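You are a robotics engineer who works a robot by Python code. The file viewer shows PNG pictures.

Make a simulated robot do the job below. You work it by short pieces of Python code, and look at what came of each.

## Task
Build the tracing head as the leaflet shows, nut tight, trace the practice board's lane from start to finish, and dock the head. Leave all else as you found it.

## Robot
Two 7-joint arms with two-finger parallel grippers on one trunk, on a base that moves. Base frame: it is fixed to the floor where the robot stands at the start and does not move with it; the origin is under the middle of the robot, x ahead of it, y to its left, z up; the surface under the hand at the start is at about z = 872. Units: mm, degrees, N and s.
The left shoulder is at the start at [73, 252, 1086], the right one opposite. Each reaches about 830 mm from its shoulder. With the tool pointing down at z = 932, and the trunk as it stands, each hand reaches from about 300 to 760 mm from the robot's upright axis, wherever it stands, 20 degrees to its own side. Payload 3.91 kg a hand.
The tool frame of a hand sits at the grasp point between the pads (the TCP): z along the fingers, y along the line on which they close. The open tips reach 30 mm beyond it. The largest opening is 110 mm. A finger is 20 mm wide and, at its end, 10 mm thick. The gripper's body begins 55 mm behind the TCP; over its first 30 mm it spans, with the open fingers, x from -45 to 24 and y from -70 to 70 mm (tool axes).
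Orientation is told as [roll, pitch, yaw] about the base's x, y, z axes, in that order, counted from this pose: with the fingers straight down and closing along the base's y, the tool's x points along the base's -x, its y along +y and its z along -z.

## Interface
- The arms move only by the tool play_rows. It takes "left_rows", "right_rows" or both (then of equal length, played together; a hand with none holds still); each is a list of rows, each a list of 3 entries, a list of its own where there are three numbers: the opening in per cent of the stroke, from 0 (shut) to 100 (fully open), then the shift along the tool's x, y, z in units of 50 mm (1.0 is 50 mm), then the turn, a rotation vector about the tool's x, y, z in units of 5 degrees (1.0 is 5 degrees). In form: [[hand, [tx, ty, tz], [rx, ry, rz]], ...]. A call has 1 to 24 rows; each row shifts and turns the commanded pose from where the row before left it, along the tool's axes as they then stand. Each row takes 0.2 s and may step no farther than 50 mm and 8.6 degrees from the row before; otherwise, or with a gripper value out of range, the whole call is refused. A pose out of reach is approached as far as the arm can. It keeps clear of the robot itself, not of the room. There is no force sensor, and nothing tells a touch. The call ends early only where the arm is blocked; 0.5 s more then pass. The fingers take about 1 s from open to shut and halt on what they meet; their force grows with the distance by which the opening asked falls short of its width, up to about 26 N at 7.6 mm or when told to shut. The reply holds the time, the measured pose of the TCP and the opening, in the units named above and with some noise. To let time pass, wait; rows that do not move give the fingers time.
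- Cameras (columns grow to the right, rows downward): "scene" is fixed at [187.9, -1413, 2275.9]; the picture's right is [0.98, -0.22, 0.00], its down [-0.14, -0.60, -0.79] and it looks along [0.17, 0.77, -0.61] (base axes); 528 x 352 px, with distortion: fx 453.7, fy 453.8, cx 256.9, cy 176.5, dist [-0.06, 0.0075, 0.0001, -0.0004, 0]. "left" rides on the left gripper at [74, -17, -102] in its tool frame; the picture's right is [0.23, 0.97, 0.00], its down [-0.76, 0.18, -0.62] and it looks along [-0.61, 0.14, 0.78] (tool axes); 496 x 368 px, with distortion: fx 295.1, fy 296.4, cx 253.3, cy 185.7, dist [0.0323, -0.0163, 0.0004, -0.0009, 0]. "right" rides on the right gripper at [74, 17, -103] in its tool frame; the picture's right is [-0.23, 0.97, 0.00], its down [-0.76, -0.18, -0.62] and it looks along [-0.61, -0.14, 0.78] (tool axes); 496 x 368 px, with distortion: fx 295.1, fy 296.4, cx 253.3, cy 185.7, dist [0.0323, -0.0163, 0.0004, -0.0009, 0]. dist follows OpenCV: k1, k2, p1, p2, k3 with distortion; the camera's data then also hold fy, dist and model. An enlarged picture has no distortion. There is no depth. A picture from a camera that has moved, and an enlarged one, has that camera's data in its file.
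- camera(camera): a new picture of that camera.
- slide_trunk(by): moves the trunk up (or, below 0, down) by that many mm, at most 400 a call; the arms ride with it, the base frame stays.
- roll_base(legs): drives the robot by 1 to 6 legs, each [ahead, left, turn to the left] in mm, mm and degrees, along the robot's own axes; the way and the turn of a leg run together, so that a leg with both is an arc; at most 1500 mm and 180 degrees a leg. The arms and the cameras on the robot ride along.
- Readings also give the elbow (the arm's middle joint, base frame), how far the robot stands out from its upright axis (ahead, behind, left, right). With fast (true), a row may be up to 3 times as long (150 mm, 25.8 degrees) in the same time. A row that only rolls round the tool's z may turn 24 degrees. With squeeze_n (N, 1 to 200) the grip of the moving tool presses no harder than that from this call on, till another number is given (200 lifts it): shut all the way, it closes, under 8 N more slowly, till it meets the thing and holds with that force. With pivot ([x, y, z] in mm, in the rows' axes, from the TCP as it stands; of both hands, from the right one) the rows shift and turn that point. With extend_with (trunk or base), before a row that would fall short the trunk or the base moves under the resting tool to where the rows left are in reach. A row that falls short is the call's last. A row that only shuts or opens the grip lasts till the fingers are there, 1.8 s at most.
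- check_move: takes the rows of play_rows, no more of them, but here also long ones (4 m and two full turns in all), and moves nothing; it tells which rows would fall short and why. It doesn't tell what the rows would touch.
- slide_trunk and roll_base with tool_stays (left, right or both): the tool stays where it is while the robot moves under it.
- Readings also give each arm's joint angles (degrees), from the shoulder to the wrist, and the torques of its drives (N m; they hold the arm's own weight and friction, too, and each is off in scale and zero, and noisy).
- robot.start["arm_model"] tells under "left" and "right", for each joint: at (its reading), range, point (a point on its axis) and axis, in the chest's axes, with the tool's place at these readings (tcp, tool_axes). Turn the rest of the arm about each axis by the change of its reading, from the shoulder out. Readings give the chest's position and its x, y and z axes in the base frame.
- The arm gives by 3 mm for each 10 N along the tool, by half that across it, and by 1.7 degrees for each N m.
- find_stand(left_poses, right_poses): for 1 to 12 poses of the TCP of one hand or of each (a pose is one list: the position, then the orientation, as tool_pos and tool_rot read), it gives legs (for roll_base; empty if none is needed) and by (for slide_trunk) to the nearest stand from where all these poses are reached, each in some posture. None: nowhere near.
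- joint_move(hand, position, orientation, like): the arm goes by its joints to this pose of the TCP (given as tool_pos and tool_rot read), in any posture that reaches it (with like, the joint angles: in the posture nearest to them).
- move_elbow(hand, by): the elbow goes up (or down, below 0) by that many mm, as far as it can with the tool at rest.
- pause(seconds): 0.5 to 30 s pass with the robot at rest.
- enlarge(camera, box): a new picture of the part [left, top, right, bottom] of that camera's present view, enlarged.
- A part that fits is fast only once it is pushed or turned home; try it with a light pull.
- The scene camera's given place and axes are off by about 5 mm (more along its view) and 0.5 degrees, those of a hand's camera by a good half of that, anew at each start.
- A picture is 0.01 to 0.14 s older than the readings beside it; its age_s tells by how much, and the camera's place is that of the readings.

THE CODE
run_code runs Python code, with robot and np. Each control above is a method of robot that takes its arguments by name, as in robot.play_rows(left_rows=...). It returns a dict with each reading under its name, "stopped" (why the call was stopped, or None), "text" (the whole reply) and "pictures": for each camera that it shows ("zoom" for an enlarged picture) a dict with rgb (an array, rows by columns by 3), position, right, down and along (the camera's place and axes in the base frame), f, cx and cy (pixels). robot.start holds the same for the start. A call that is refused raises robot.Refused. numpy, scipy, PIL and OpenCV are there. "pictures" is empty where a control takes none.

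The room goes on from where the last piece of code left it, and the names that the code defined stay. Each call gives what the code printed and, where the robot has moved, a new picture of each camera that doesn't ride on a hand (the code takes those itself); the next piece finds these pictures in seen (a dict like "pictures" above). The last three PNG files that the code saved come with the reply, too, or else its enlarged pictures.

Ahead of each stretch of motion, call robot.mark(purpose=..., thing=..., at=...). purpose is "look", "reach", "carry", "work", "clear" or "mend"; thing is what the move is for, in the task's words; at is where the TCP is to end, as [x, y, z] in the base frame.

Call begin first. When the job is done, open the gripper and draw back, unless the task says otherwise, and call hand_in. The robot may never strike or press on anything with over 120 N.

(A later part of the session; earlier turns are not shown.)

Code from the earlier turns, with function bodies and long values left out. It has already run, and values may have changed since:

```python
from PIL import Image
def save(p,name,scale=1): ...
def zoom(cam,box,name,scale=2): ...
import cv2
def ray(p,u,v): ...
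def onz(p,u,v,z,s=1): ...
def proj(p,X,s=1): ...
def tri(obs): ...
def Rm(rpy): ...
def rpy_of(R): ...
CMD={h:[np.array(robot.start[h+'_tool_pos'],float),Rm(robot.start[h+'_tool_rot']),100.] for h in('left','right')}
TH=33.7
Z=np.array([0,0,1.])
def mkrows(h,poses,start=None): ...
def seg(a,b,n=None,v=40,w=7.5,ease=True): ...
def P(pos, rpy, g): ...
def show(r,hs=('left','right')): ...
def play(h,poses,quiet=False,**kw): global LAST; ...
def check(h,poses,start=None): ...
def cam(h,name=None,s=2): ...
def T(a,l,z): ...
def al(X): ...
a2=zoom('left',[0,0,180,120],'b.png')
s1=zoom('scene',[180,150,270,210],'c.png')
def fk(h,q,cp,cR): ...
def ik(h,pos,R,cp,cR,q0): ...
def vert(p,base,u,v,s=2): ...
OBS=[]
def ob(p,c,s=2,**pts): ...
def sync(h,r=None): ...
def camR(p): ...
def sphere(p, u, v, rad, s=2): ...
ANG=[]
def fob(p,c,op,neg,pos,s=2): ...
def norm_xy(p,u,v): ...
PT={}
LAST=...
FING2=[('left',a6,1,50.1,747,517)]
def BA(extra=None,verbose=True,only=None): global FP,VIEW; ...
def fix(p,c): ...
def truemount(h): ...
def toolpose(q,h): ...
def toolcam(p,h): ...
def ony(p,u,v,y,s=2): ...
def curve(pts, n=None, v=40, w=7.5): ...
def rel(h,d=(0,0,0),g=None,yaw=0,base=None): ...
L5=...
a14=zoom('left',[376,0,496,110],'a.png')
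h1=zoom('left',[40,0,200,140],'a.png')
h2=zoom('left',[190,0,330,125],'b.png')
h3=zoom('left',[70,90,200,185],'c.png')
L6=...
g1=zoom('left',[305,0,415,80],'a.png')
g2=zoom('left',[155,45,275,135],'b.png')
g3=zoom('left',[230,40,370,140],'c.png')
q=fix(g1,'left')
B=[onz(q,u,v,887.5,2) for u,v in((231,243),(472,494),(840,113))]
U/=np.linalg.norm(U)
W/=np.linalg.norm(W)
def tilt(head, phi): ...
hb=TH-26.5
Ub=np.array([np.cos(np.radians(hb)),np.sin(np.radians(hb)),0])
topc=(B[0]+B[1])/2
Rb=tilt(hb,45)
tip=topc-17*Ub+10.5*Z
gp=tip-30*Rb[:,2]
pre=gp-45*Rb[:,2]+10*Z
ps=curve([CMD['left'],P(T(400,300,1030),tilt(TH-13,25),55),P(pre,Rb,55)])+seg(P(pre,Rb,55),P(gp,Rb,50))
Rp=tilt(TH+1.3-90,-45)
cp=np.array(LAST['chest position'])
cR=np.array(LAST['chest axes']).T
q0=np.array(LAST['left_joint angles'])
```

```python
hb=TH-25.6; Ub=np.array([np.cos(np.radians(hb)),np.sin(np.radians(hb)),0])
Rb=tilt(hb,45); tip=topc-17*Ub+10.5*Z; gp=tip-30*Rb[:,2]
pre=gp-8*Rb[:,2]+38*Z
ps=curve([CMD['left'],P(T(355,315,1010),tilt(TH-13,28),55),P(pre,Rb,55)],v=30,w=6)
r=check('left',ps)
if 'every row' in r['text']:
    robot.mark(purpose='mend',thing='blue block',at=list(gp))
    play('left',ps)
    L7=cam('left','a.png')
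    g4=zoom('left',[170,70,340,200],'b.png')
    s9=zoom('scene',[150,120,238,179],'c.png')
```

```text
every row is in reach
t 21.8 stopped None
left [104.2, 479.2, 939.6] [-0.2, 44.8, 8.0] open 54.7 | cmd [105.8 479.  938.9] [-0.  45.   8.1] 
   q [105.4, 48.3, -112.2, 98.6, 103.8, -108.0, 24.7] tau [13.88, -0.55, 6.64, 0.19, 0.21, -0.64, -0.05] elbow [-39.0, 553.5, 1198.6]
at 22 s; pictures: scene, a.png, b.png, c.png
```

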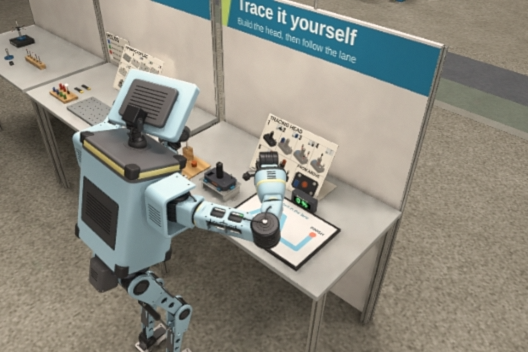

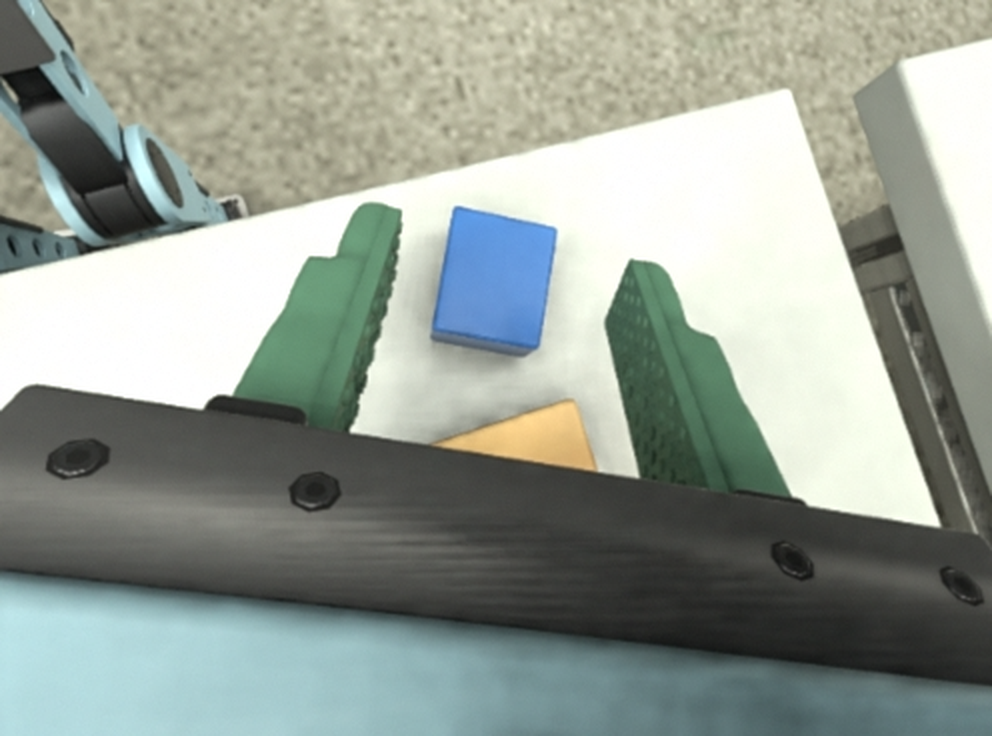

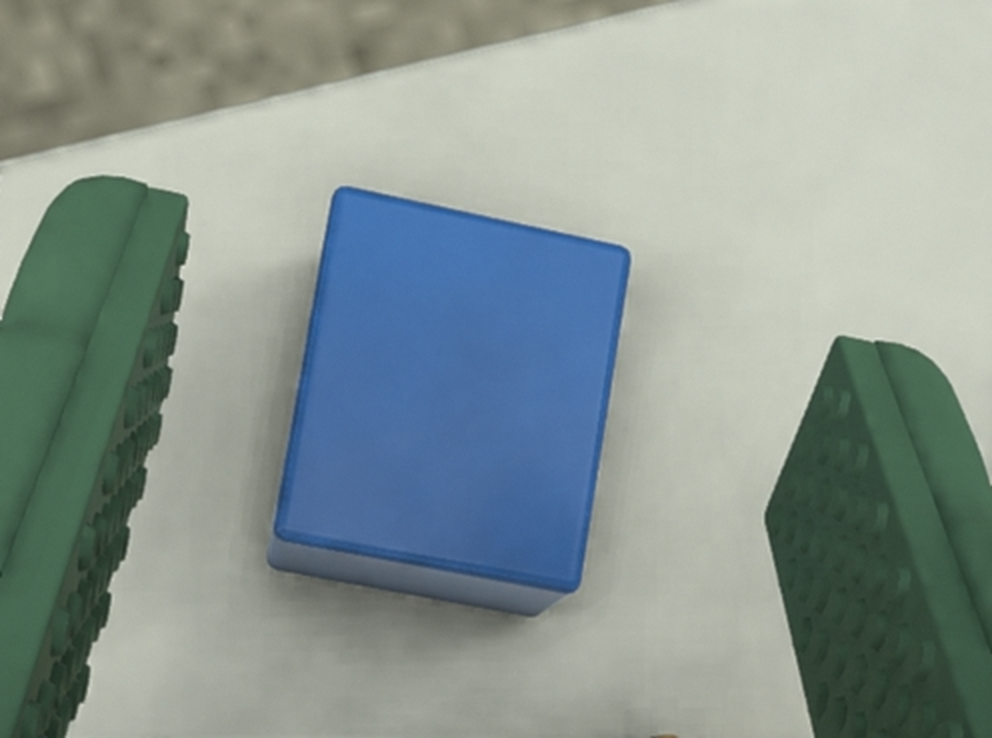

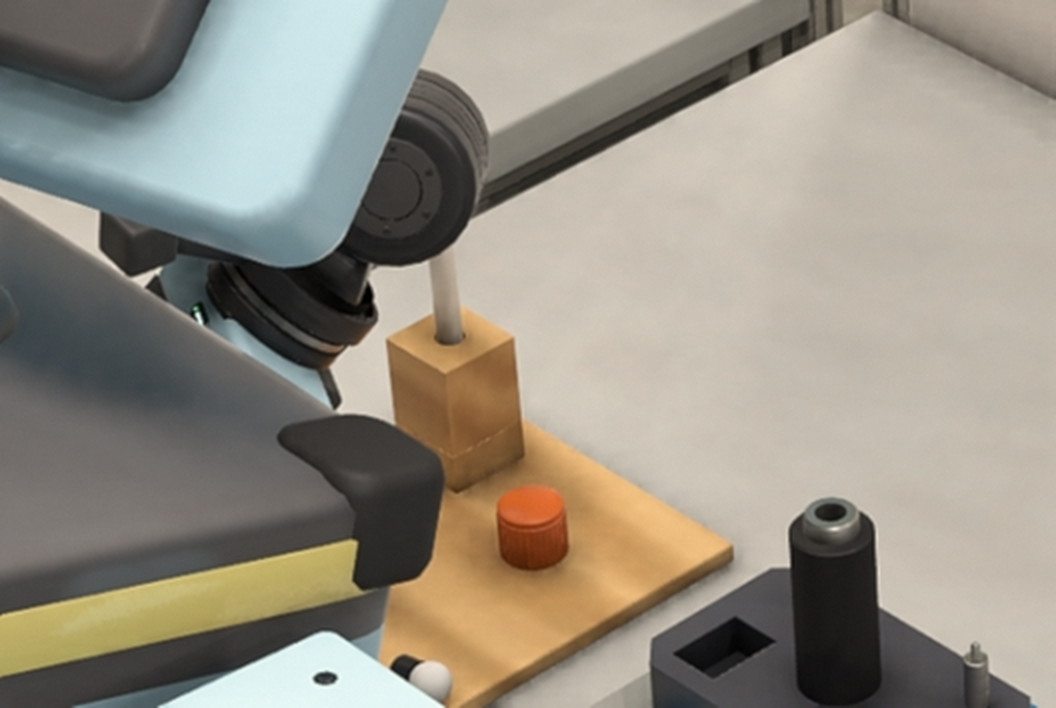

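```python
ob(g1,'left',c1=(231,243),c2=(472,494),c3=(840,113),c1b=(183,194))
ob(g4,'left',c1=(273,539),c2=(581,593),c3=(633,248),c1b=(265,570))
ob(g3,'left',rNL=(881,252)); ob(g1,'left',rNL=(448,663)); ob(L7,'left',rNL=(574,399))
fob(g4,'left',54.7,(188,196),(837,336)); FING2.append(('left',g4,1,54.7,765,517))
BA(only=('c1','c2','c3','rNL','m3','hole'))
q=fix(g4,'left'); zt=np.mean([PT[k][2] for k in('c1','c2','c3')])
C=np.array([onz(q,u,v,zt,2) for u,v in((273,539),(581,593),(633,248),(335,183))]); print(al(C),[round(np.linalg.norm(C[i]-C[i-1]),1) for i in range(4)])
Ud=C[0]+C[1]-C[2]-C[3]; print(np.degrees(np.arctan2(Ud[1],Ud[0]))-TH)
tp,tR=toolpose(q,'left'); print('tool by camera',al(tp),rpy_of(tR),'cmd',al(CMD['left'][0]),rpy_of(CMD['left'][1]))
```

```text
scene [-1.45, -0.93, -10.51, -0.05, -0.18, -0.78] [4.45, 4.46, 10.31, 0.13, 0.12, 0.21]
left [-1.29, 1.43, 2.71, 0.02, 0.19, 0.07] [0.42, 0.55, 1.2, 0.18, 0.15, 0.11]
right [-0.0, -0.0, 0.0, 0.0, -0.0, -0.0] [2.0, 2.0, 2.0, 0.3, 0.3, 0.3]
finger [ 9.7  0.6 30.1] ball 17.76 res [-0.1  0.3  0.4 -0.3  1.2 -0.3  0.   0.1 -0.1 -0.3 -0.1  0.7 -0.6  0.2
  0.  -0.   0.  -0.3 -0.4 -0.2 -0.3 -0.3 -0.3  0.1]
  view [109.5, 383.3, 1146.8] [0.12, -0.43, -0.08, 0.05, 0.07, -0.06]
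  view [128.5, 467.2, 1063.1] [-0.31, -0.6, 0.53, 0.06, -0.01, 0.06]
  view [137.0, 462.2, 1101.8] [-0.23, 0.2, -0.66, -0.06, -0.04, 0.02]
  view [141.0, 465.5, 1028.6] [0.63, 1.11, -0.4, -0.06, 0.04, 0.01]
  view [206.2, 379.8, 1218.6] [0.12, 0.39, 0.24, -0.03, 0.05, 0.04]
  view [209.5, 378.4, 1219.6] [-0.16, -0.69, 0.73, 0.08, -0.03, -0.0]
  view [291.9, 269.9, 1146.9] [-0.5, 0.32, 0.17, -0.04, -0.08, 0.0]
c1 [339.3 330.4 882.9] [0.7 0.8 2.8] [0.3, 0.3]
c1b [339.2 330.3 861.2] [0.7 0.8 3.1] [0.9, 1.0]
c2 [353.6 360.4 883.2] [0.8 1.2 3. ] [1.3, 1.2]
c3 [318.  377.6 882.5] [1.1 1.1 2.8] [0.0, 0.0]
hole [ 481.5   29.4 1025. ] [1.  0.7 1.5] [0.0, 0.2]
m3 [407.1 342.5 887.8] [0.6 0.7 1.6] [0.4, 0.7, 0.4, 0.3, 0.1]
rNL [371.3 369.9 871.2] [0.7 1.8 3.9] [0.7, 0.7, 0.2]
[[339.3 330.4 882.9]
 [353.5 360.7 882.9]
 [318.  377.5 882.9]
 [303.6 347.3 882.9]] [np.float64(39.6), np.float64(33.5), np.float64(39.2), np.float64(33.5)]
-25.347137236086603
tool by camera [354.2 341.2 938.8] [-0.2 45.   7.9] cmd [353.8 339.8 938.9] [-0.  45.   8.1]
at 22 s; pictures: none, as the robot has not moved
```

```python
topc=T(346.1,344.2,863.0); tip=topc-18*Ub+10.5*Z; gp=tip-30*Rb[:,2]; print(al(gp))
robot.mark(purpose='mend',thing='blue block',at=list(gp))
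play('left',seg(CMD['left'],P(gp,Rb,46),v=16))
g5=zoom('left',[165,100,345,235],'b.png')
```

```text
[349.  342.8 894.7]
t 23.0 stopped None
left [100.1, 479.3, 894.6] [-0.1, 45.3, 8.0] open 46.4 | cmd [100.1 478.8 894.7] [-0.  45.   8.1] 
   q [101.6, 46.0, -115.7, 95.0, 101.4, -102.5, 22.8] tau [14.86, 0.25, 6.93, 0.54, 0.21, -0.54, 0.03] elbow [-29.8, 550.5, 1179.6]
at 23 s; pictures: scene, b.png
```

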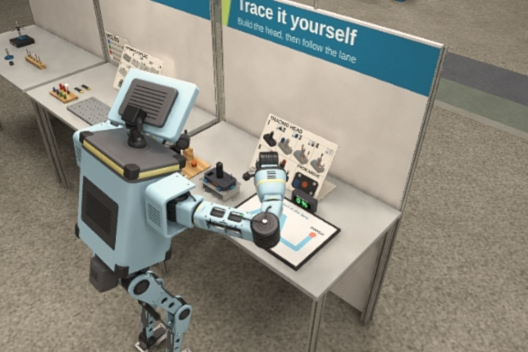

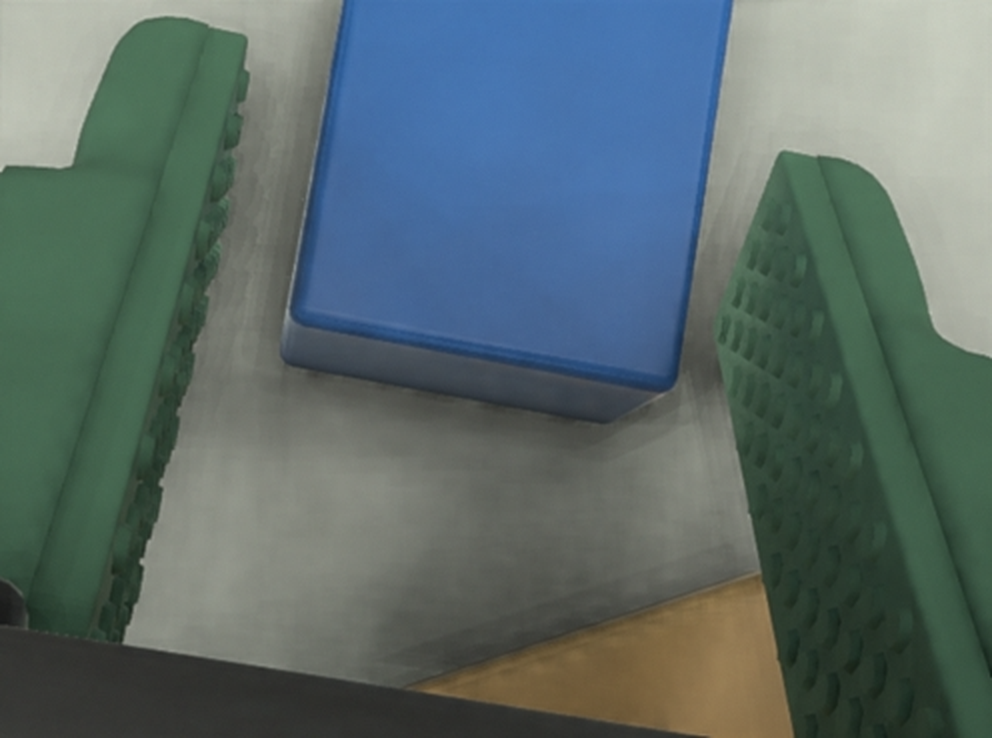

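```python
g6=zoom('left',[175,65,345,192],'a.png')
ob(g5,'left',c1=(287,322),c2=(677,393),c1b=(279,364))
fob(g5,'left',46.4,(248,35),(781,150)); FING2.append(('left',g5,1,46.4,715,322))
```

```text
at 23 s; pictures: a.png
```

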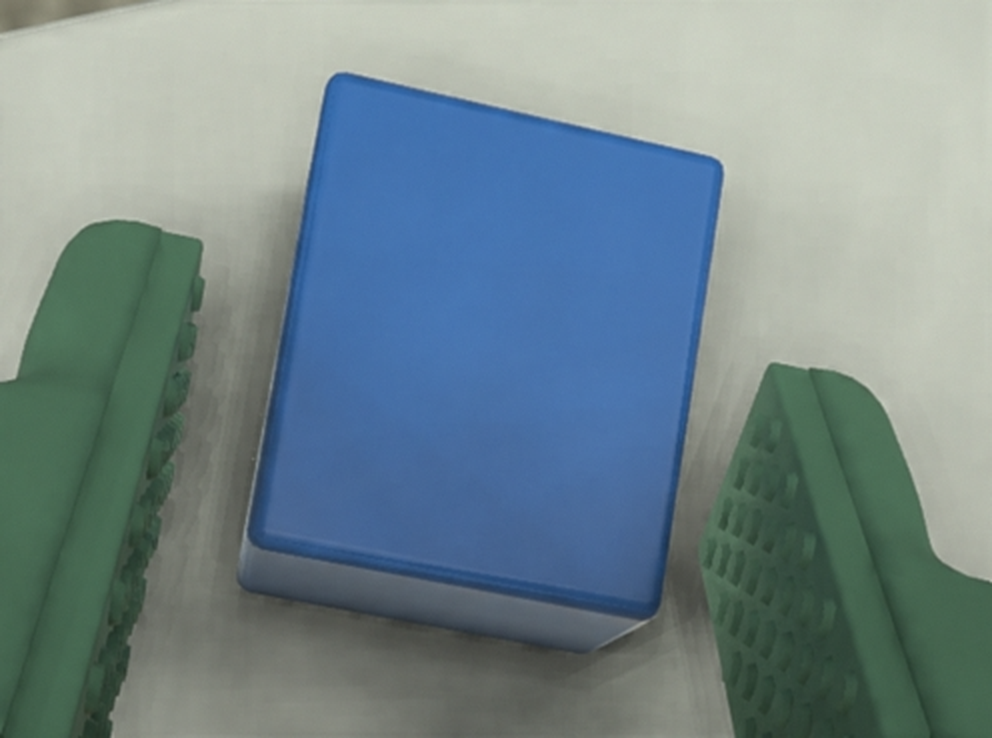

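```python
ob(g6,'left',c1=(245,545),c2=(659,619),c3=(726,159),c4=(328,68),c1b=(235,588))
ob(g4,'left',c4=(335,183))
BA(only=('c1','c2','c3','c4','rNL','m3','hole'))
tp,tR=toolpose(fix(g6,'left'),'left'); print('tool by camera',al(tp),rpy_of(tR),'cmd',al(CMD['left'][0]),rpy_of(CMD['left'][1]))
for n in('c1','c2','c3','c4','c1b'): print(n,tR.T@(PT[n]-tp))
print('tip corners',al(tp+tR@np.array([10,0,30])),al(tp+tR@np.array([-10,0,30])))
```

```text
scene [-1.58, -0.9, -10.31, -0.04, -0.18, -0.79] [4.45, 4.45, 10.23, 0.13, 0.12, 0.21]
left [-1.27, 1.43, 2.73, 0.01, 0.17, 0.06] [0.4, 0.51, 1.04, 0.18, 0.15, 0.1]
right [0.0, 0.0, -0.0, -0.0, 0.0, 0.0] [2.0, 2.0, 2.0, 0.3, 0.3, 0.3]
finger [ 9.6  0.7 30.1] ball 17.76 res [-0.2  0.1  0.6 -0.3  1.4 -0.3  0.   0.  -0.  -0.3 -0.2  0.5 -0.4  0.1
 -0.  -0.2  0.2 -0.3  0.3  0.5 -0.5  0.2 -0.2 -0.5 -0.1 -0.6 -0.1 -0.2
 -0.6  1.1]
  view [109.5, 383.3, 1146.8] [0.06, -0.45, -0.03, 0.05, 0.07, -0.06]
  view [123.8, 465.7, 1018.7] [0.33, 0.0, 0.1, -0.02, -0.0, 0.0]
  view [128.5, 467.2, 1063.1] [-0.56, -0.7, 0.34, 0.07, -0.02, 0.06]
  view [137.0, 462.2, 1101.8] [-0.25, 0.2, -0.64, -0.06, -0.04, 0.02]
  view [141.0, 465.5, 1028.6] [0.59, 1.13, -0.37, -0.07, 0.04, 0.01]
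  view [206.2, 379.8, 1218.6] [0.13, 0.37, 0.24, -0.02, 0.05, 0.04]
  view [209.5, 378.4, 1219.6] [-0.16, -0.71, 0.73, 0.09, -0.02, -0.0]
  view [291.9, 269.9, 1146.9] [-0.52, 0.33, 0.16, -0.04, -0.08, 0.0]
c1 [339.3 330.  883.8] [0.6 0.6 1.8] [0.7, 0.1, 0.4, 0.3]
c1b [339.2 330.  862.3] [0.6 0.6 2. ] [0.4, 1.4, 0.8, 0.8]
c2 [353.5 359.9 884.4] [0.6 0.8 2. ] [1.5, 1.1, 0.6, 0.7]
c3 [318.  377.1 883.4] [0.8 0.7 1.8] [0.1, 0.2, 0.1]
c4 [303.2 347.1 882.5] [1.4 0.6 3.1] [0.1, 0.1]
hole [ 481.5   29.3 1025. ] [1.  0.7 1.4] [0.0, 0.3]
m3 [407.2 342.4 887.8] [0.5 0.7 1.6] [0.4, 0.7, 0.4, 0.3, 0.1]
rNL [371.1 369.3 872.4] [0.6 1.3 3. ] [0.7, 0.7, 0.2]
tool by camera [349.9 343.2 894.9] [-0.2 45.2  8. ] cmd [349.  342.8 894.7] [-0.  45.   8.1]
c1 [ -5.2 -16.4  10.6]
c2 [-4.7 16.7 10.3]
c3 [22.4 16.8 38.9]
c4 [ 22.  -16.6  39.8]
c1b [-20.4 -16.4  25.8]
tip corners [324.3 355.4 880.9] [337.  349.3 866.7]
at 23 s; pictures: none, as the robot has not moved
```

```python
robot.mark(purpose='mend',thing='blue block',at=list(CMD['left'][0]+25*Z))
play('left',[rel('left',g=0)],squeeze_n=14)
g7=zoom('left',[175,65,345,192],'a.png')
if 29<LAST['left_opening']<36:
    play('left',seg(CMD['left'],rel('left',(0,0,25)),n=4))
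    g8=zoom('left',[175,65,345,192],'b.png')
```

```text
t 24.2 stopped None
left [100.2, 480.0, 896.5] [-0.1, 45.0, 7.9] open 33.3 | cmd [100.1 478.8 894.7] [-0.  45.   8.1] 
   q [101.7, 46.1, -115.7, 95.2, 101.4, -102.7, 22.8] tau [14.89, 0.13, 6.68, 0.47, 0.27, -0.57, 0.04] elbow [-30.6, 549.7, 1184.2]
t 25.3 stopped None
left [101.2, 479.2, 920.1] [0.0, 45.0, 8.0] open 33.2 | cmd [100.1 478.8 919.7] [-0.  45.   8.1] 
   q [103.9, 47.3, -114.4, 97.3, 102.8, -105.2, 23.9] tau [14.56, -0.25, 6.8, 0.08, 0.42, -0.79, -0.04] elbow [-35.3, 552.5, 1191.4]
at 25 s; pictures: scene, a.png, b.png
```

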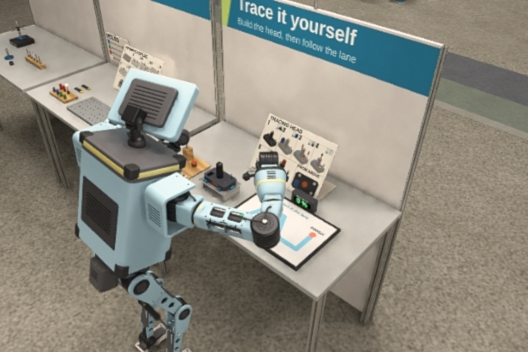

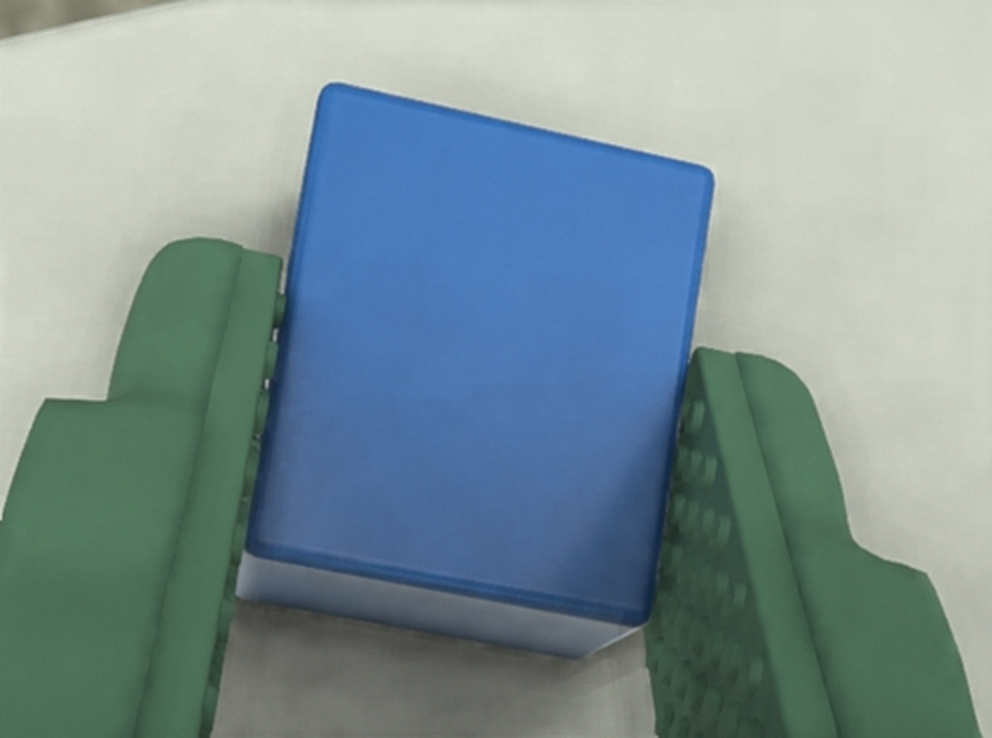

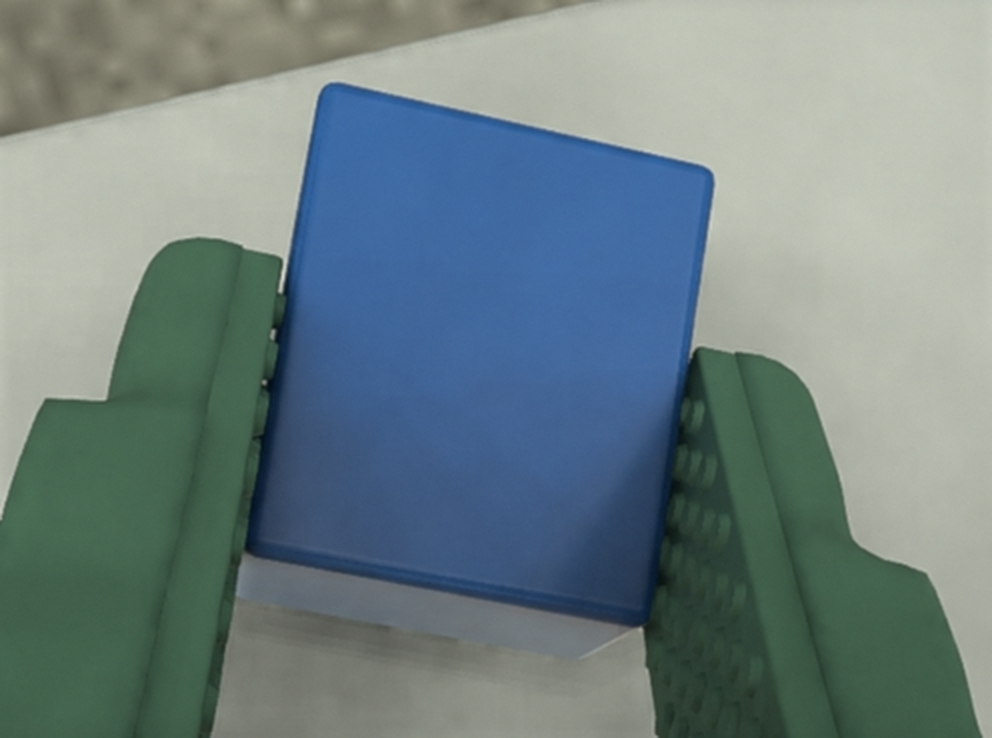

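```python
def onplane(p,u,v,X0,n,s=2):
    o,d=ray(p,(u+.5)/s-.5,(v+.5)/s-.5); return o+d*((X0-o)@n)/(d@n)
n_t=np.array([1,0,-1.])/2**.5; U_t=np.array([-1,0,-1.])/2**.5
q=toolcam(g8,'left'); c0=np.mean([tR.T@(PT[n]-tp) for n in('c1','c2','c3','c4')],0)-0.7*n_t
C=np.array([onplane(q,u,v,c0,n_t) for u,v in((243,553),(650,627),(717,168),(322,79))]); print(C,C@U_t,C@n_t)
bat_bot=(C[2]+C[3])/2-11*n_t; bat_bot[1]=0; print('bottom centre in tool',bat_bot)
zp=np.mean([PT[k][2] for k in('pFL','pFR','pNL','pNR','cFL','cNL','cNR2','cFR1')]); print('plate',zp)
q=fix(h2,'left'); PK=np.array([onz(q,u,v,zp,2) for u,v in((357,281),(595,331),(510,631),(303,585))]); print(al(PK),al(PK.mean(0)),al((PT['gN']+PT['gF'])/2))
d=(PT['cNL']+PT['cFL'])/2-(PT['cNR2']+PT['cFR1'])/2; print('head yaw',np.degrees(np.arctan2(d[1],d[0]))-90-TH)
q=fix(a2,'left'); c=onz(q,497,452,zp,2); print('left post',al(c),al(vert(q,c,425,514)),al(vert(q,c,448,496)))
HY=TH+1.2; Rp=tilt(HY-90,-45)
pk=PK.mean(0); hov=pk+16*Z-Rp@bat_bot; print(al(hov))
ps=curve([CMD['left'],P(T(370,330,1030),tilt(TH-35,25),0),P(T(440,200,1075),tilt(TH-75,-25),0),P(hov+T(0,25,55),Rp,0),P(hov,Rp,0)],v=36,w=7)
for p in ps: print(al(p[0]),rpy_of(p[1]),'cam',al(p[0]+p[1]@np.array([74,-17,-102])),'wrist',al(p[0]-190*p[1][:,2]))
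check('left',ps)
```

```text
[[ -6.3 -16.4  11. ]
 [ -6.1  16.4  11.1]
 [ 21.5  16.3  38.8]
 [ 21.4 -16.9  38.6]] [ -3.3  -3.6 -42.6 -42.5] [-12.2 -12.2 -12.2 -12.2]
bottom centre in tool [13.7  0.  46.5]
plate 942.2452721220019
[[445.9  65.  942.2]
 [444.5  91.2 942.2]
 [480.   91.4 942.2]
 [480.5  66.  942.2]] [462.7  78.4 942.2] [462.5  78.2 924.7]
head yaw 1.8318679760430712
left post [511.7  76.9 942.2] [511.9  77.1 969. ] [512.   77.1 961.2]
[ 462.2  101.6 1000.8]
[352.1 340.4 934. ] [-0.5 42.2  6.4] cam [ 356.9  319.7 1059.3] wrist [ 466.2  283.2 1074.8]
[356.1 336.1 948.4] [-1.3 38.8  4. ] cam [ 354.4  320.2 1074.6] wrist [ 461.6  280.9 1096.5]
[360.9 330.1 962.5] [-2.3 34.8  1.2] cam [ 352.2  320.3 1088.9] wrist [ 456.5  278.2 1118.3]
[366.4 322.4 975.8] [-3.4 30.5 -2. ] cam [ 350.5  320.3 1102. ] wrist [ 451.1  275.4 1139.3]
[372.5 313.2 988.3] [-4.4 25.7 -5.3] cam [ 349.6  320.1 1113.2] wrist [ 445.5  272.9 1159. ]
[379.  302.6 999.8] [-5.4 20.6 -8.9] cam [ 349.7  319.6 1122.3] wrist [ 440.   270.9 1176.9]
[ 385.9  290.8 1010.2] [ -6.2  15.1 -12.4] cam [ 350.9  318.8 1129.2] wrist [ 434.9  269.5 1192.5]
[ 393.1  278.  1019.5] [ -6.8   9.5 -16.1] cam [ 353.4  317.6 1133.6] wrist [ 430.5  268.7 1205.6]
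[ 400.5  264.2 1027.6] [ -7.2   3.7 -19.7] cam [ 357.2  315.7 1135.5] wrist [ 427.   268.6 1215.7]
[ 408.   249.7 1034.5] [ -7.4  -2.1 -23.4] cam [ 362.5  312.9 1135. ] wrist [ 424.7  268.8 1222.7]
[ 415.4  234.6 1040. ] [ -7.3  -8.  -27.1] cam [ 369.2  309.2 1132.1] wrist [ 423.8  269.2 1226.6]
[ 422.7  219.1 1044.1] [ -7.  -13.7 -30.8] cam [ 377.2  304.2 1127. ] wrist [ 424.3  269.4 1227.4]
[ 429.8  203.4 1046.8] [ -6.4 -19.3 -34.5] cam [ 386.1  297.9 1119.8] wrist [ 426.4  269.2 1225. ]
[ 436.6  187.5 1047.8] [ -5.6 -24.6 -38.2] cam [ 395.9  290.2 1110.8] wrist [ 429.9  268.2 1219.7]
[ 443.   171.6 1047.1] [ -4.6 -29.7 -42. ] cam [ 406.1  281.2 1100. ] wrist [ 434.7  266.2 1211.7]
[ 448.9  155.8 1044.3] [ -3.5 -34.3 -45.7] cam [ 416.3  270.9 1087.6] wrist [ 440.4  262.9 1201. ]
[ 454.2  140.  1038.8] [ -2.2 -38.5 -49.2] cam [ 426.2  259.2 1073.1] wrist [ 446.8  258.1 1187.5]
[ 458.8  123.7 1029. ] [ -0.9 -42.2 -52.5] cam [ 435.3  245.9 1055.2] wrist [ 453.4  251.1 1169.9]
[ 461.6  109.8 1014.8] [ -0.2 -44.4 -54.6] cam [ 441.2  233.6 1035.9] wrist [ 458.1  242.8 1150.5]
[ 462.2  101.6 1000.8] [  0.  -45.  -55.1] cam [ 442.6  225.7 1020.6] wrist [ 459.4  235.9 1135.1]
every row is in reach
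at 25 s; pictures: scene
```

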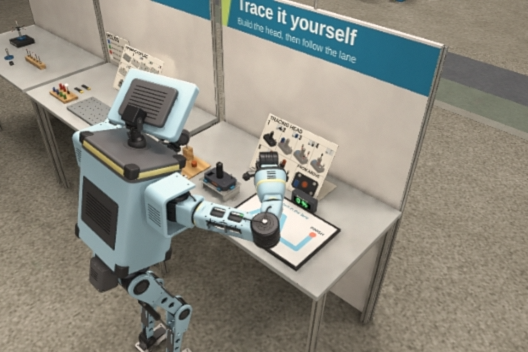

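```python
HY=TH+1.5; Rp=tilt(HY-90,-45); hov=pk+14*Z-Rp@bat_bot
ps=curve([CMD['left'],P(T(370,330,1030),tilt(TH-35,25),0),P(T(440,200,1075),tilt(TH-75,-25),0),P(hov+T(0,25,55),Rp,0),P(hov,Rp,0)],v=36,w=7)
robot.mark(purpose='carry',thing='blue block',at=list(hov))
play('left',ps)
L8=cam('left','a.png')
g9=zoom('left',[165,25,355,167],'b.png')
s10=zoom('scene',[180,150,268,209],'c.png')
```

```text
t 29.8 stopped None
left [329.4, 340.1, 999.8] [-0.1, -45.2, -54.8] open 33.2 | cmd [328.1 340.9 998.8] [  0.  -45.  -54.8] 
   q [94.6, 47.7, -88.3, 106.0, 108.8, -47.9, -42.7] tau [14.52, 0.17, 8.48, 1.16, 0.33, 0.52, 0.03] elbow [-38.0, 553.3, 1165.8]
at 30 s; pictures: scene, a.png, b.png, c.png
```

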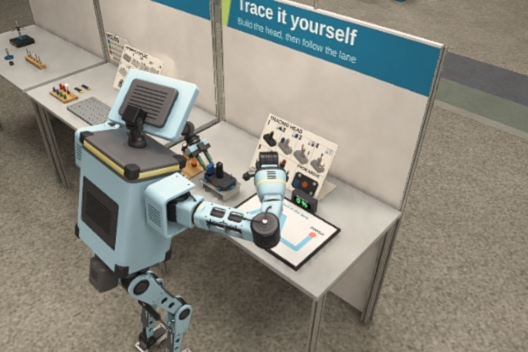

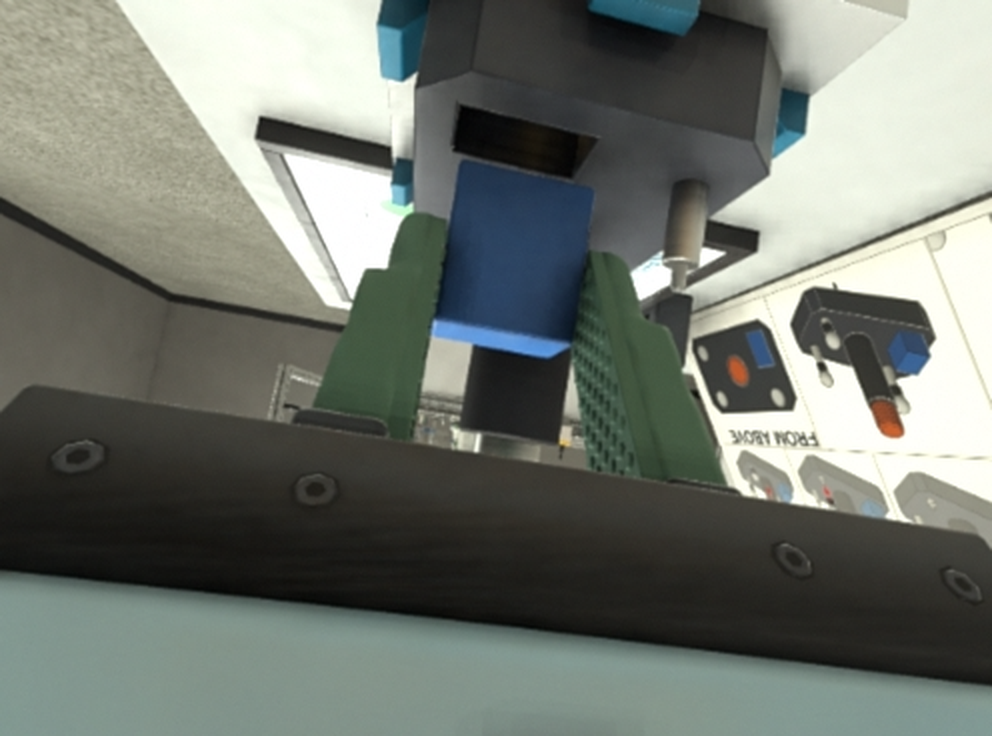

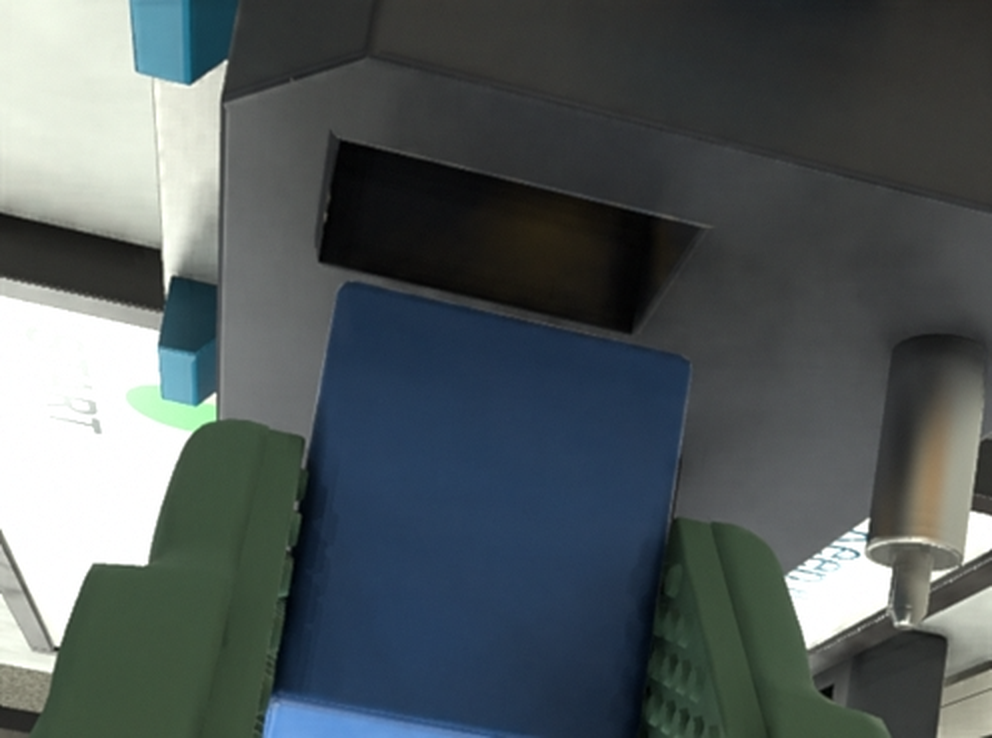

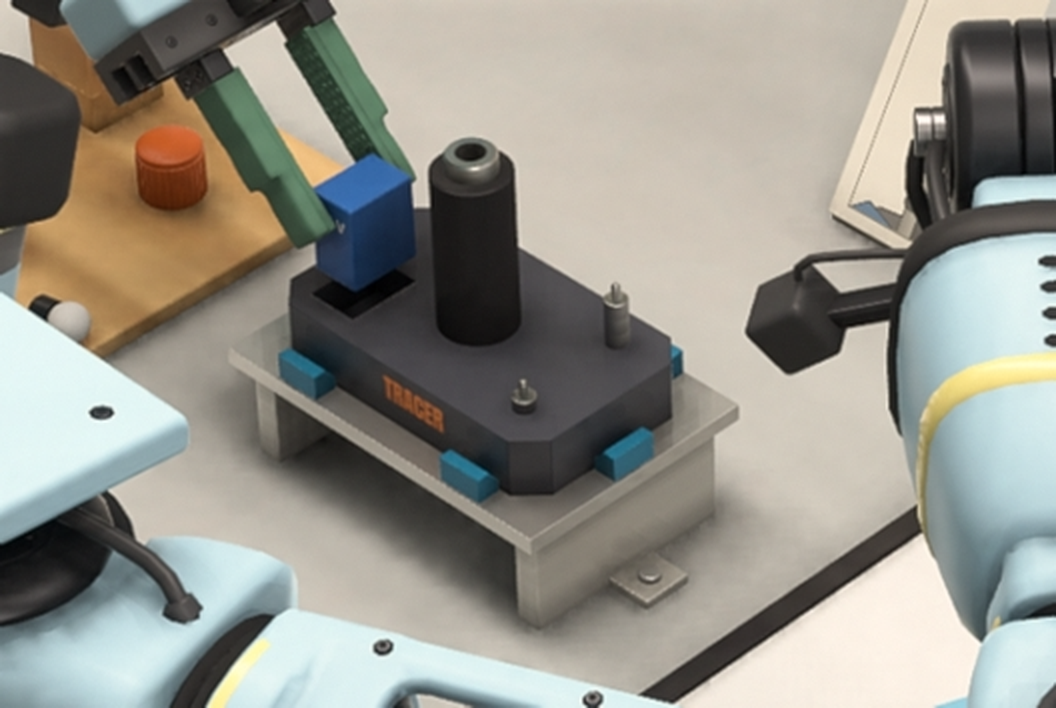

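```python
ob(g9,'left',pNL=(331,130),pFL=(711,228),pFR=(635,334),pNR=(317,259),cNL=(368,55),cNL2=(224,102),pinL=(906,625))
ob(L8,'left',cFL=(757,140))
ob(a2,'left',pinL=(425,514))
BA(only=('p','cN','cF','hole','g'))
def crop(p,box,name,k=6,marks=None,s=2):
    # box in the 2x picture's pixels; marks: list of 3D points projected with p
    x0,y0,x1,y1=box; im=Image.fromarray(p['rgb']); W,H=im.size
    big=im.resize((W*s*k//2*2//1,H*s*k//2*2//1),Image.BICUBIC) if False else None
    c=im.transform((int((x1-x0)*k),int((y1-y0)*k)),Image.EXTENT,(x0/s,y0/s,x1/s,y1/s),Image.BICUBIC)
    a=np.array(c)
    if marks is not None:
        for poly,col in marks:
            uv=(proj(p,poly,s)+.5-[x0,y0])*k-.5
            if len(uv)==1: cv2.drawMarker(a,tuple(int(round(x)) for x in uv[0]),col,cv2.MARKER_CROSS,14,1)
            else: cv2.polylines(a,[np.round(uv*16).astype(np.int32)],True,col,1,cv2.LINE_AA,4)
    Image.fromarray(a).save(name)
q=fix(g9,'left'); tp,tR=toolpose(q,'left'); print('tool by camera',al(tp),rpy_of(tR),'cmd',al(CMD['left'][0]))
def boxpts(bot,U,n,W,h=39.5,w=33.6,t=23.8): return [np.array([bot+k*h*U+i*w/2*W+j*t/2*n for i,j in((-1,-1),(1,-1),(1,1),(-1,1))]) for k in(0,1)]
bb=tp+tR@bat_bot; print('bottom',al(bb)); bx=boxpts(bb,tR@U_t,tR@n_t,tR[:,1])
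PKc=np.array([PT[k] for k in('pNR','pNL','pFL','pFR')]); print(al(PKc.mean(0)))
mk=[(bx[0],(255,0,0)),(bx[1],(255,0,0)),(PKc,(0,255,0))]
crop(fix(s10,'scene'),(290,140,440,330),'a.png',5,mk)
crop(q,(280,90,760,420),'b.png',2,mk)
```

```text
scene [-1.29, 0.39, -12.74, 0.01, -0.17, -0.83] [4.34, 4.35, 9.92, 0.12, 0.12, 0.2]
left [-1.36, 1.0, 2.29, -0.21, 0.22, -0.01] [0.39, 0.5, 0.69, 0.17, 0.15, 0.1]
right [-0.0, -0.0, 0.0, -0.0, -0.0, -0.0] [2.0, 2.0, 2.0, 0.3, 0.3, 0.3]
finger [ 9.6  0.7 30. ] ball 17.75 res [-0.1 -0.   0.6 -0.2  1.3 -0.2  0.1 -0.1 -0.1 -0.3 -0.2  0.4 -0.3  0.2
  0.1 -0.3  0.2 -0.2  0.3  0.4 -0.5  0.3 -0.3 -0.6 -0.1 -0.7 -0.3 -0.3
 -0.7  1. ]
  view [109.5, 383.3, 1146.8] [0.02, -0.4, 0.05, 0.04, 0.06, -0.07]
  view [123.8, 465.7, 1018.7] [0.34, 0.19, 0.03, -0.03, 0.0, 0.0]
  view [128.5, 467.2, 1063.1] [-0.59, -0.67, 0.34, 0.07, -0.02, 0.06]
  view [137.0, 462.2, 1101.8] [-0.16, 0.45, -0.65, -0.08, -0.03, 0.03]
  view [141.0, 465.5, 1028.6] [0.7, 1.66, -0.25, -0.08, 0.04, 0.01]
  view [206.2, 379.8, 1218.6] [0.13, 0.41, 0.15, -0.02, 0.05, 0.04]
  view [209.5, 378.4, 1219.6] [-0.24, -0.62, 0.55, 0.09, -0.01, -0.01]
  view [245.5, 435.0, 1018.9] [-0.93, -0.78, 0.06, -0.0, -0.02, -0.05]
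  view [291.9, 269.9, 1146.9] [-0.34, 0.76, 0.2, -0.05, -0.09, -0.01]
cFL [512.3 105.2 942.6] [0.8 0.5 1. ] [1.0, 0.7, 1.1]
cFR1 [517.7 -45.  941.1] [1.2 0.9 1.3] [0.3, 1.0]
cNL [446.4 103.6 943.5] [0.6 0.5 0.9] [0.7, 1.4, 0.6, 0.1]
cNL2 [435.   91.2 943.5] [0.6 0.5 1. ] [1.1, 0.1, 1.0]
cNR2 [450.9 -46.7 941.8] [0.9 0.9 1.2] [0.1, 0.3]
gF [471.   78.6 925.7] [0.7 0.6 1.2] [0.2, 0.3]
gN [455.2  78.1 925.2] [0.7 0.6 1.2] [0.3, 0.4]
hole [ 481.9   29.5 1025.4] [0.9 0.6 1.1] [0.1, 0.6]
pFL [480.5  91.6 943.5] [0.7 0.5 1. ] [3.2, 1.8, 1.6, 0.8]
pFR [480.9  66.2 943.2] [0.7 0.6 1. ] [1.5, 0.8, 0.1, 0.6]
pNL [444.7  91.2 943.5] [0.6 0.5 1. ] [3.2, 0.5, 0.5]
pNR [446.1  65.3 943.1] [0.7 0.6 1. ] [2.0, 1.8, 1.7]
pin2 [409.2 287.6 874.4] [0.6 0.6 1.4] [0.2, 0.1]
pinF [511.2 -19.9 971.4] [1.1 0.8 1.2] [0.0, 0.2]
pinL [510.9  78.6 972.6] [0.8 0.5 0.9] [0.2, 0.3]
pinN [456.8 -24.  956.3] [0.9 0.8 1.2] [0.0, 0.1]
tool by camera [464.6 102.2 998.2] [ -0.1 -45.2 -54.8] cmd [462.1 101.6 998.8]
bottom [465.1  78.8 955.7]
[463.1  78.6 943.3]
at 30 s; pictures: a.png, b.png
```

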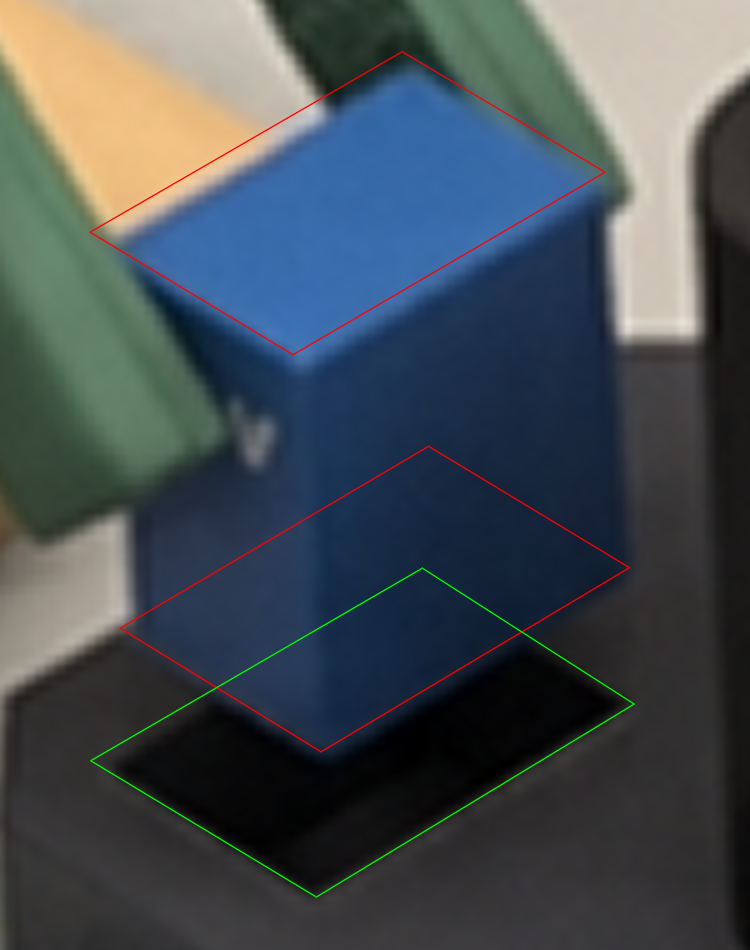

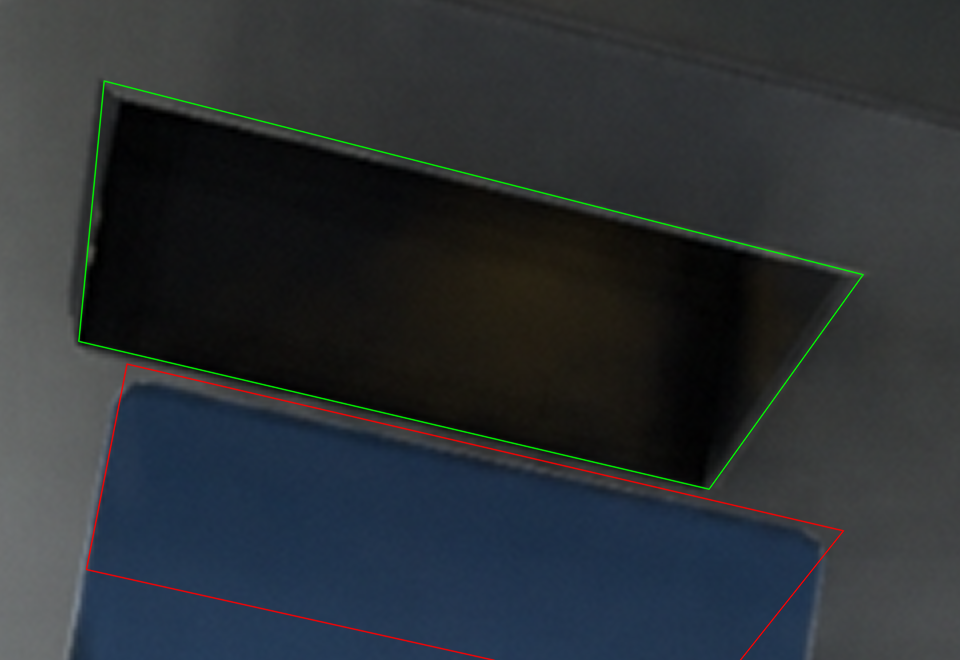

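```python
robot.mark(purpose='carry',thing='blue block',at=list(CMD['left'][0]+T(-1.8,0.7,-24)))
play('left',seg(CMD['left'],rel('left',T(-1.8,0.7,-9.5)),n=3))
g10=zoom('left',[165,25,355,167],'b.png')
s11=zoom('scene',[180,150,268,209],'c.png')
q=fix(g10,'left'); tp,tR=toolpose(q,'left'); print('tool by camera',al(tp),rpy_of(tR),'cmd',al(CMD['left'][0]))
crop(fix(s11,'scene'),(290,160,440,330),'c.png',5,[(PKc,(0,255,0))])
```

```text
t 30.9 stopped None
left [326.2, 341.0, 990.2] [-0.1, -45.1, -54.8] open 33.2 | cmd [326.2 340.5 989.3] [  0.  -45.  -54.8] 
   q [93.6, 47.9, -88.5, 106.1, 108.2, -47.3, -43.1] tau [14.94, 0.71, 8.61, 1.41, 0.33, 0.54, -0.03] elbow [-40.7, 549.4, 1159.4]
tool by camera [462.  103.5 989.5] [ -0.1 -45.  -54.8] cmd [460.3 102.3 989.3]
at 31 s; pictures: scene, b.png, c.png
```

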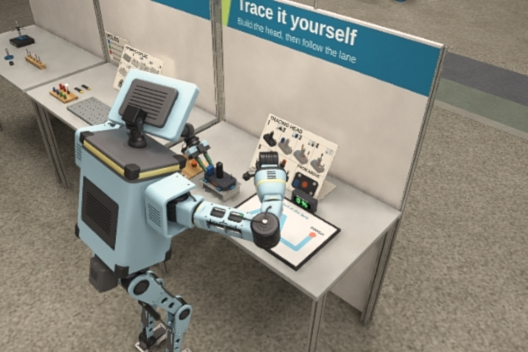

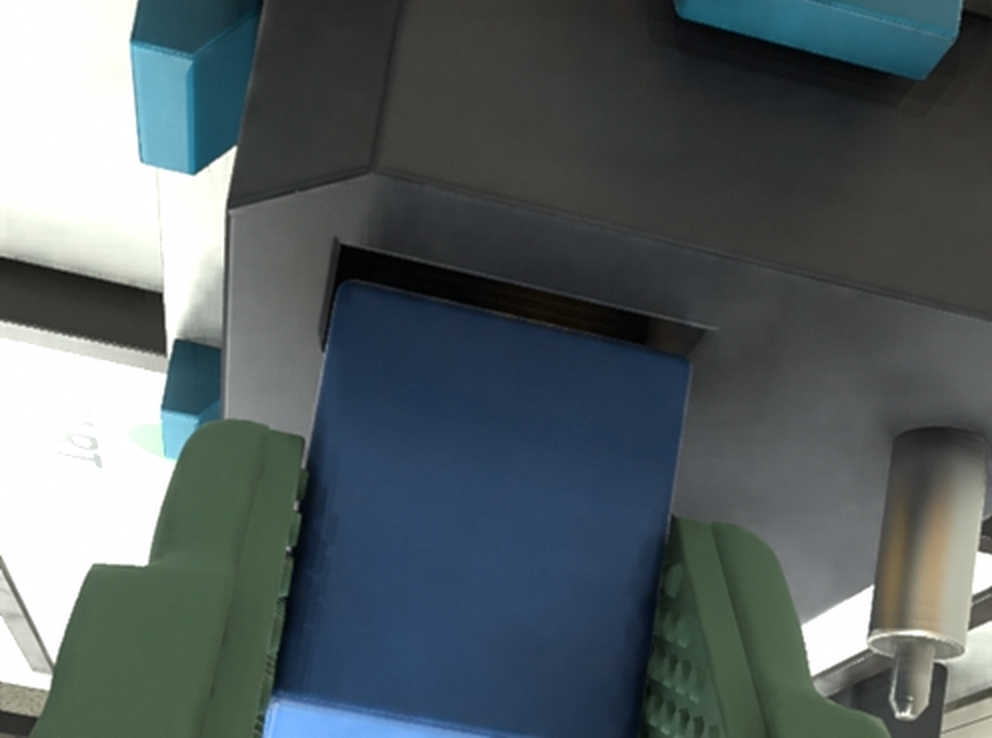

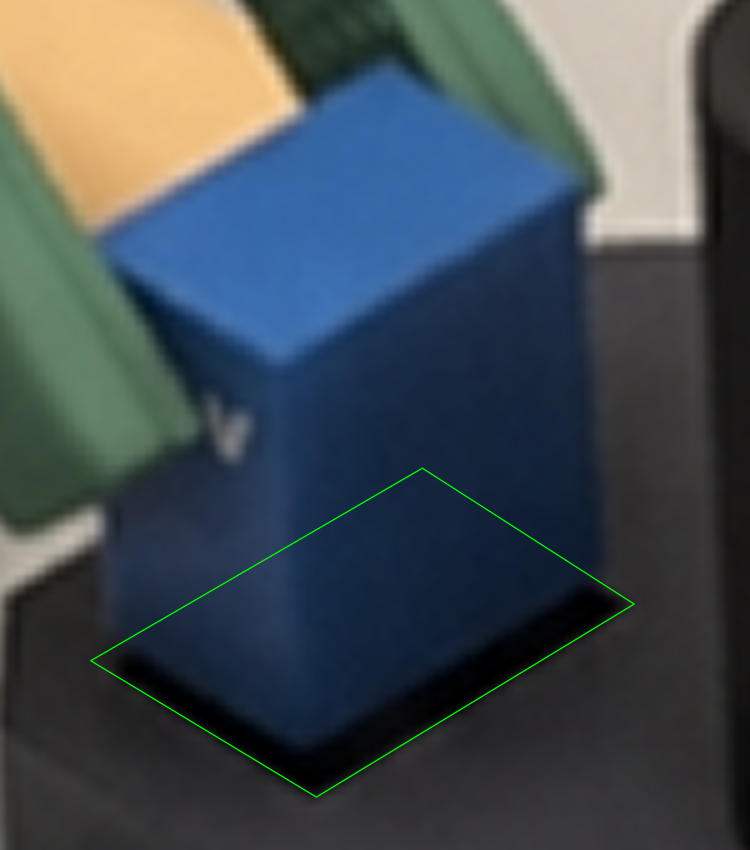

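```python
play('left',seg(CMD['left'],rel('left',T(0.25,-0.2,-15)),n=5))
g11=zoom('left',[165,25,355,167],'b.png')
s12=zoom('scene',[180,150,268,209],'c.png')
```

```text
t 32.2 stopped None
left [327.2, 340.4, 976.2] [-0.1, -45.2, -54.7] open 33.2 | cmd [326.5 340.5 974.3] [  0.  -45.  -54.8] 
   q [91.9, 47.5, -88.7, 105.3, 107.6, -46.3, -44.3] tau [13.77, 1.01, 7.23, 0.93, 0.01, 0.32, 0.02] elbow [-38.3, 549.2, 1152.4]
at 32 s; pictures: scene, b.png, c.png
```

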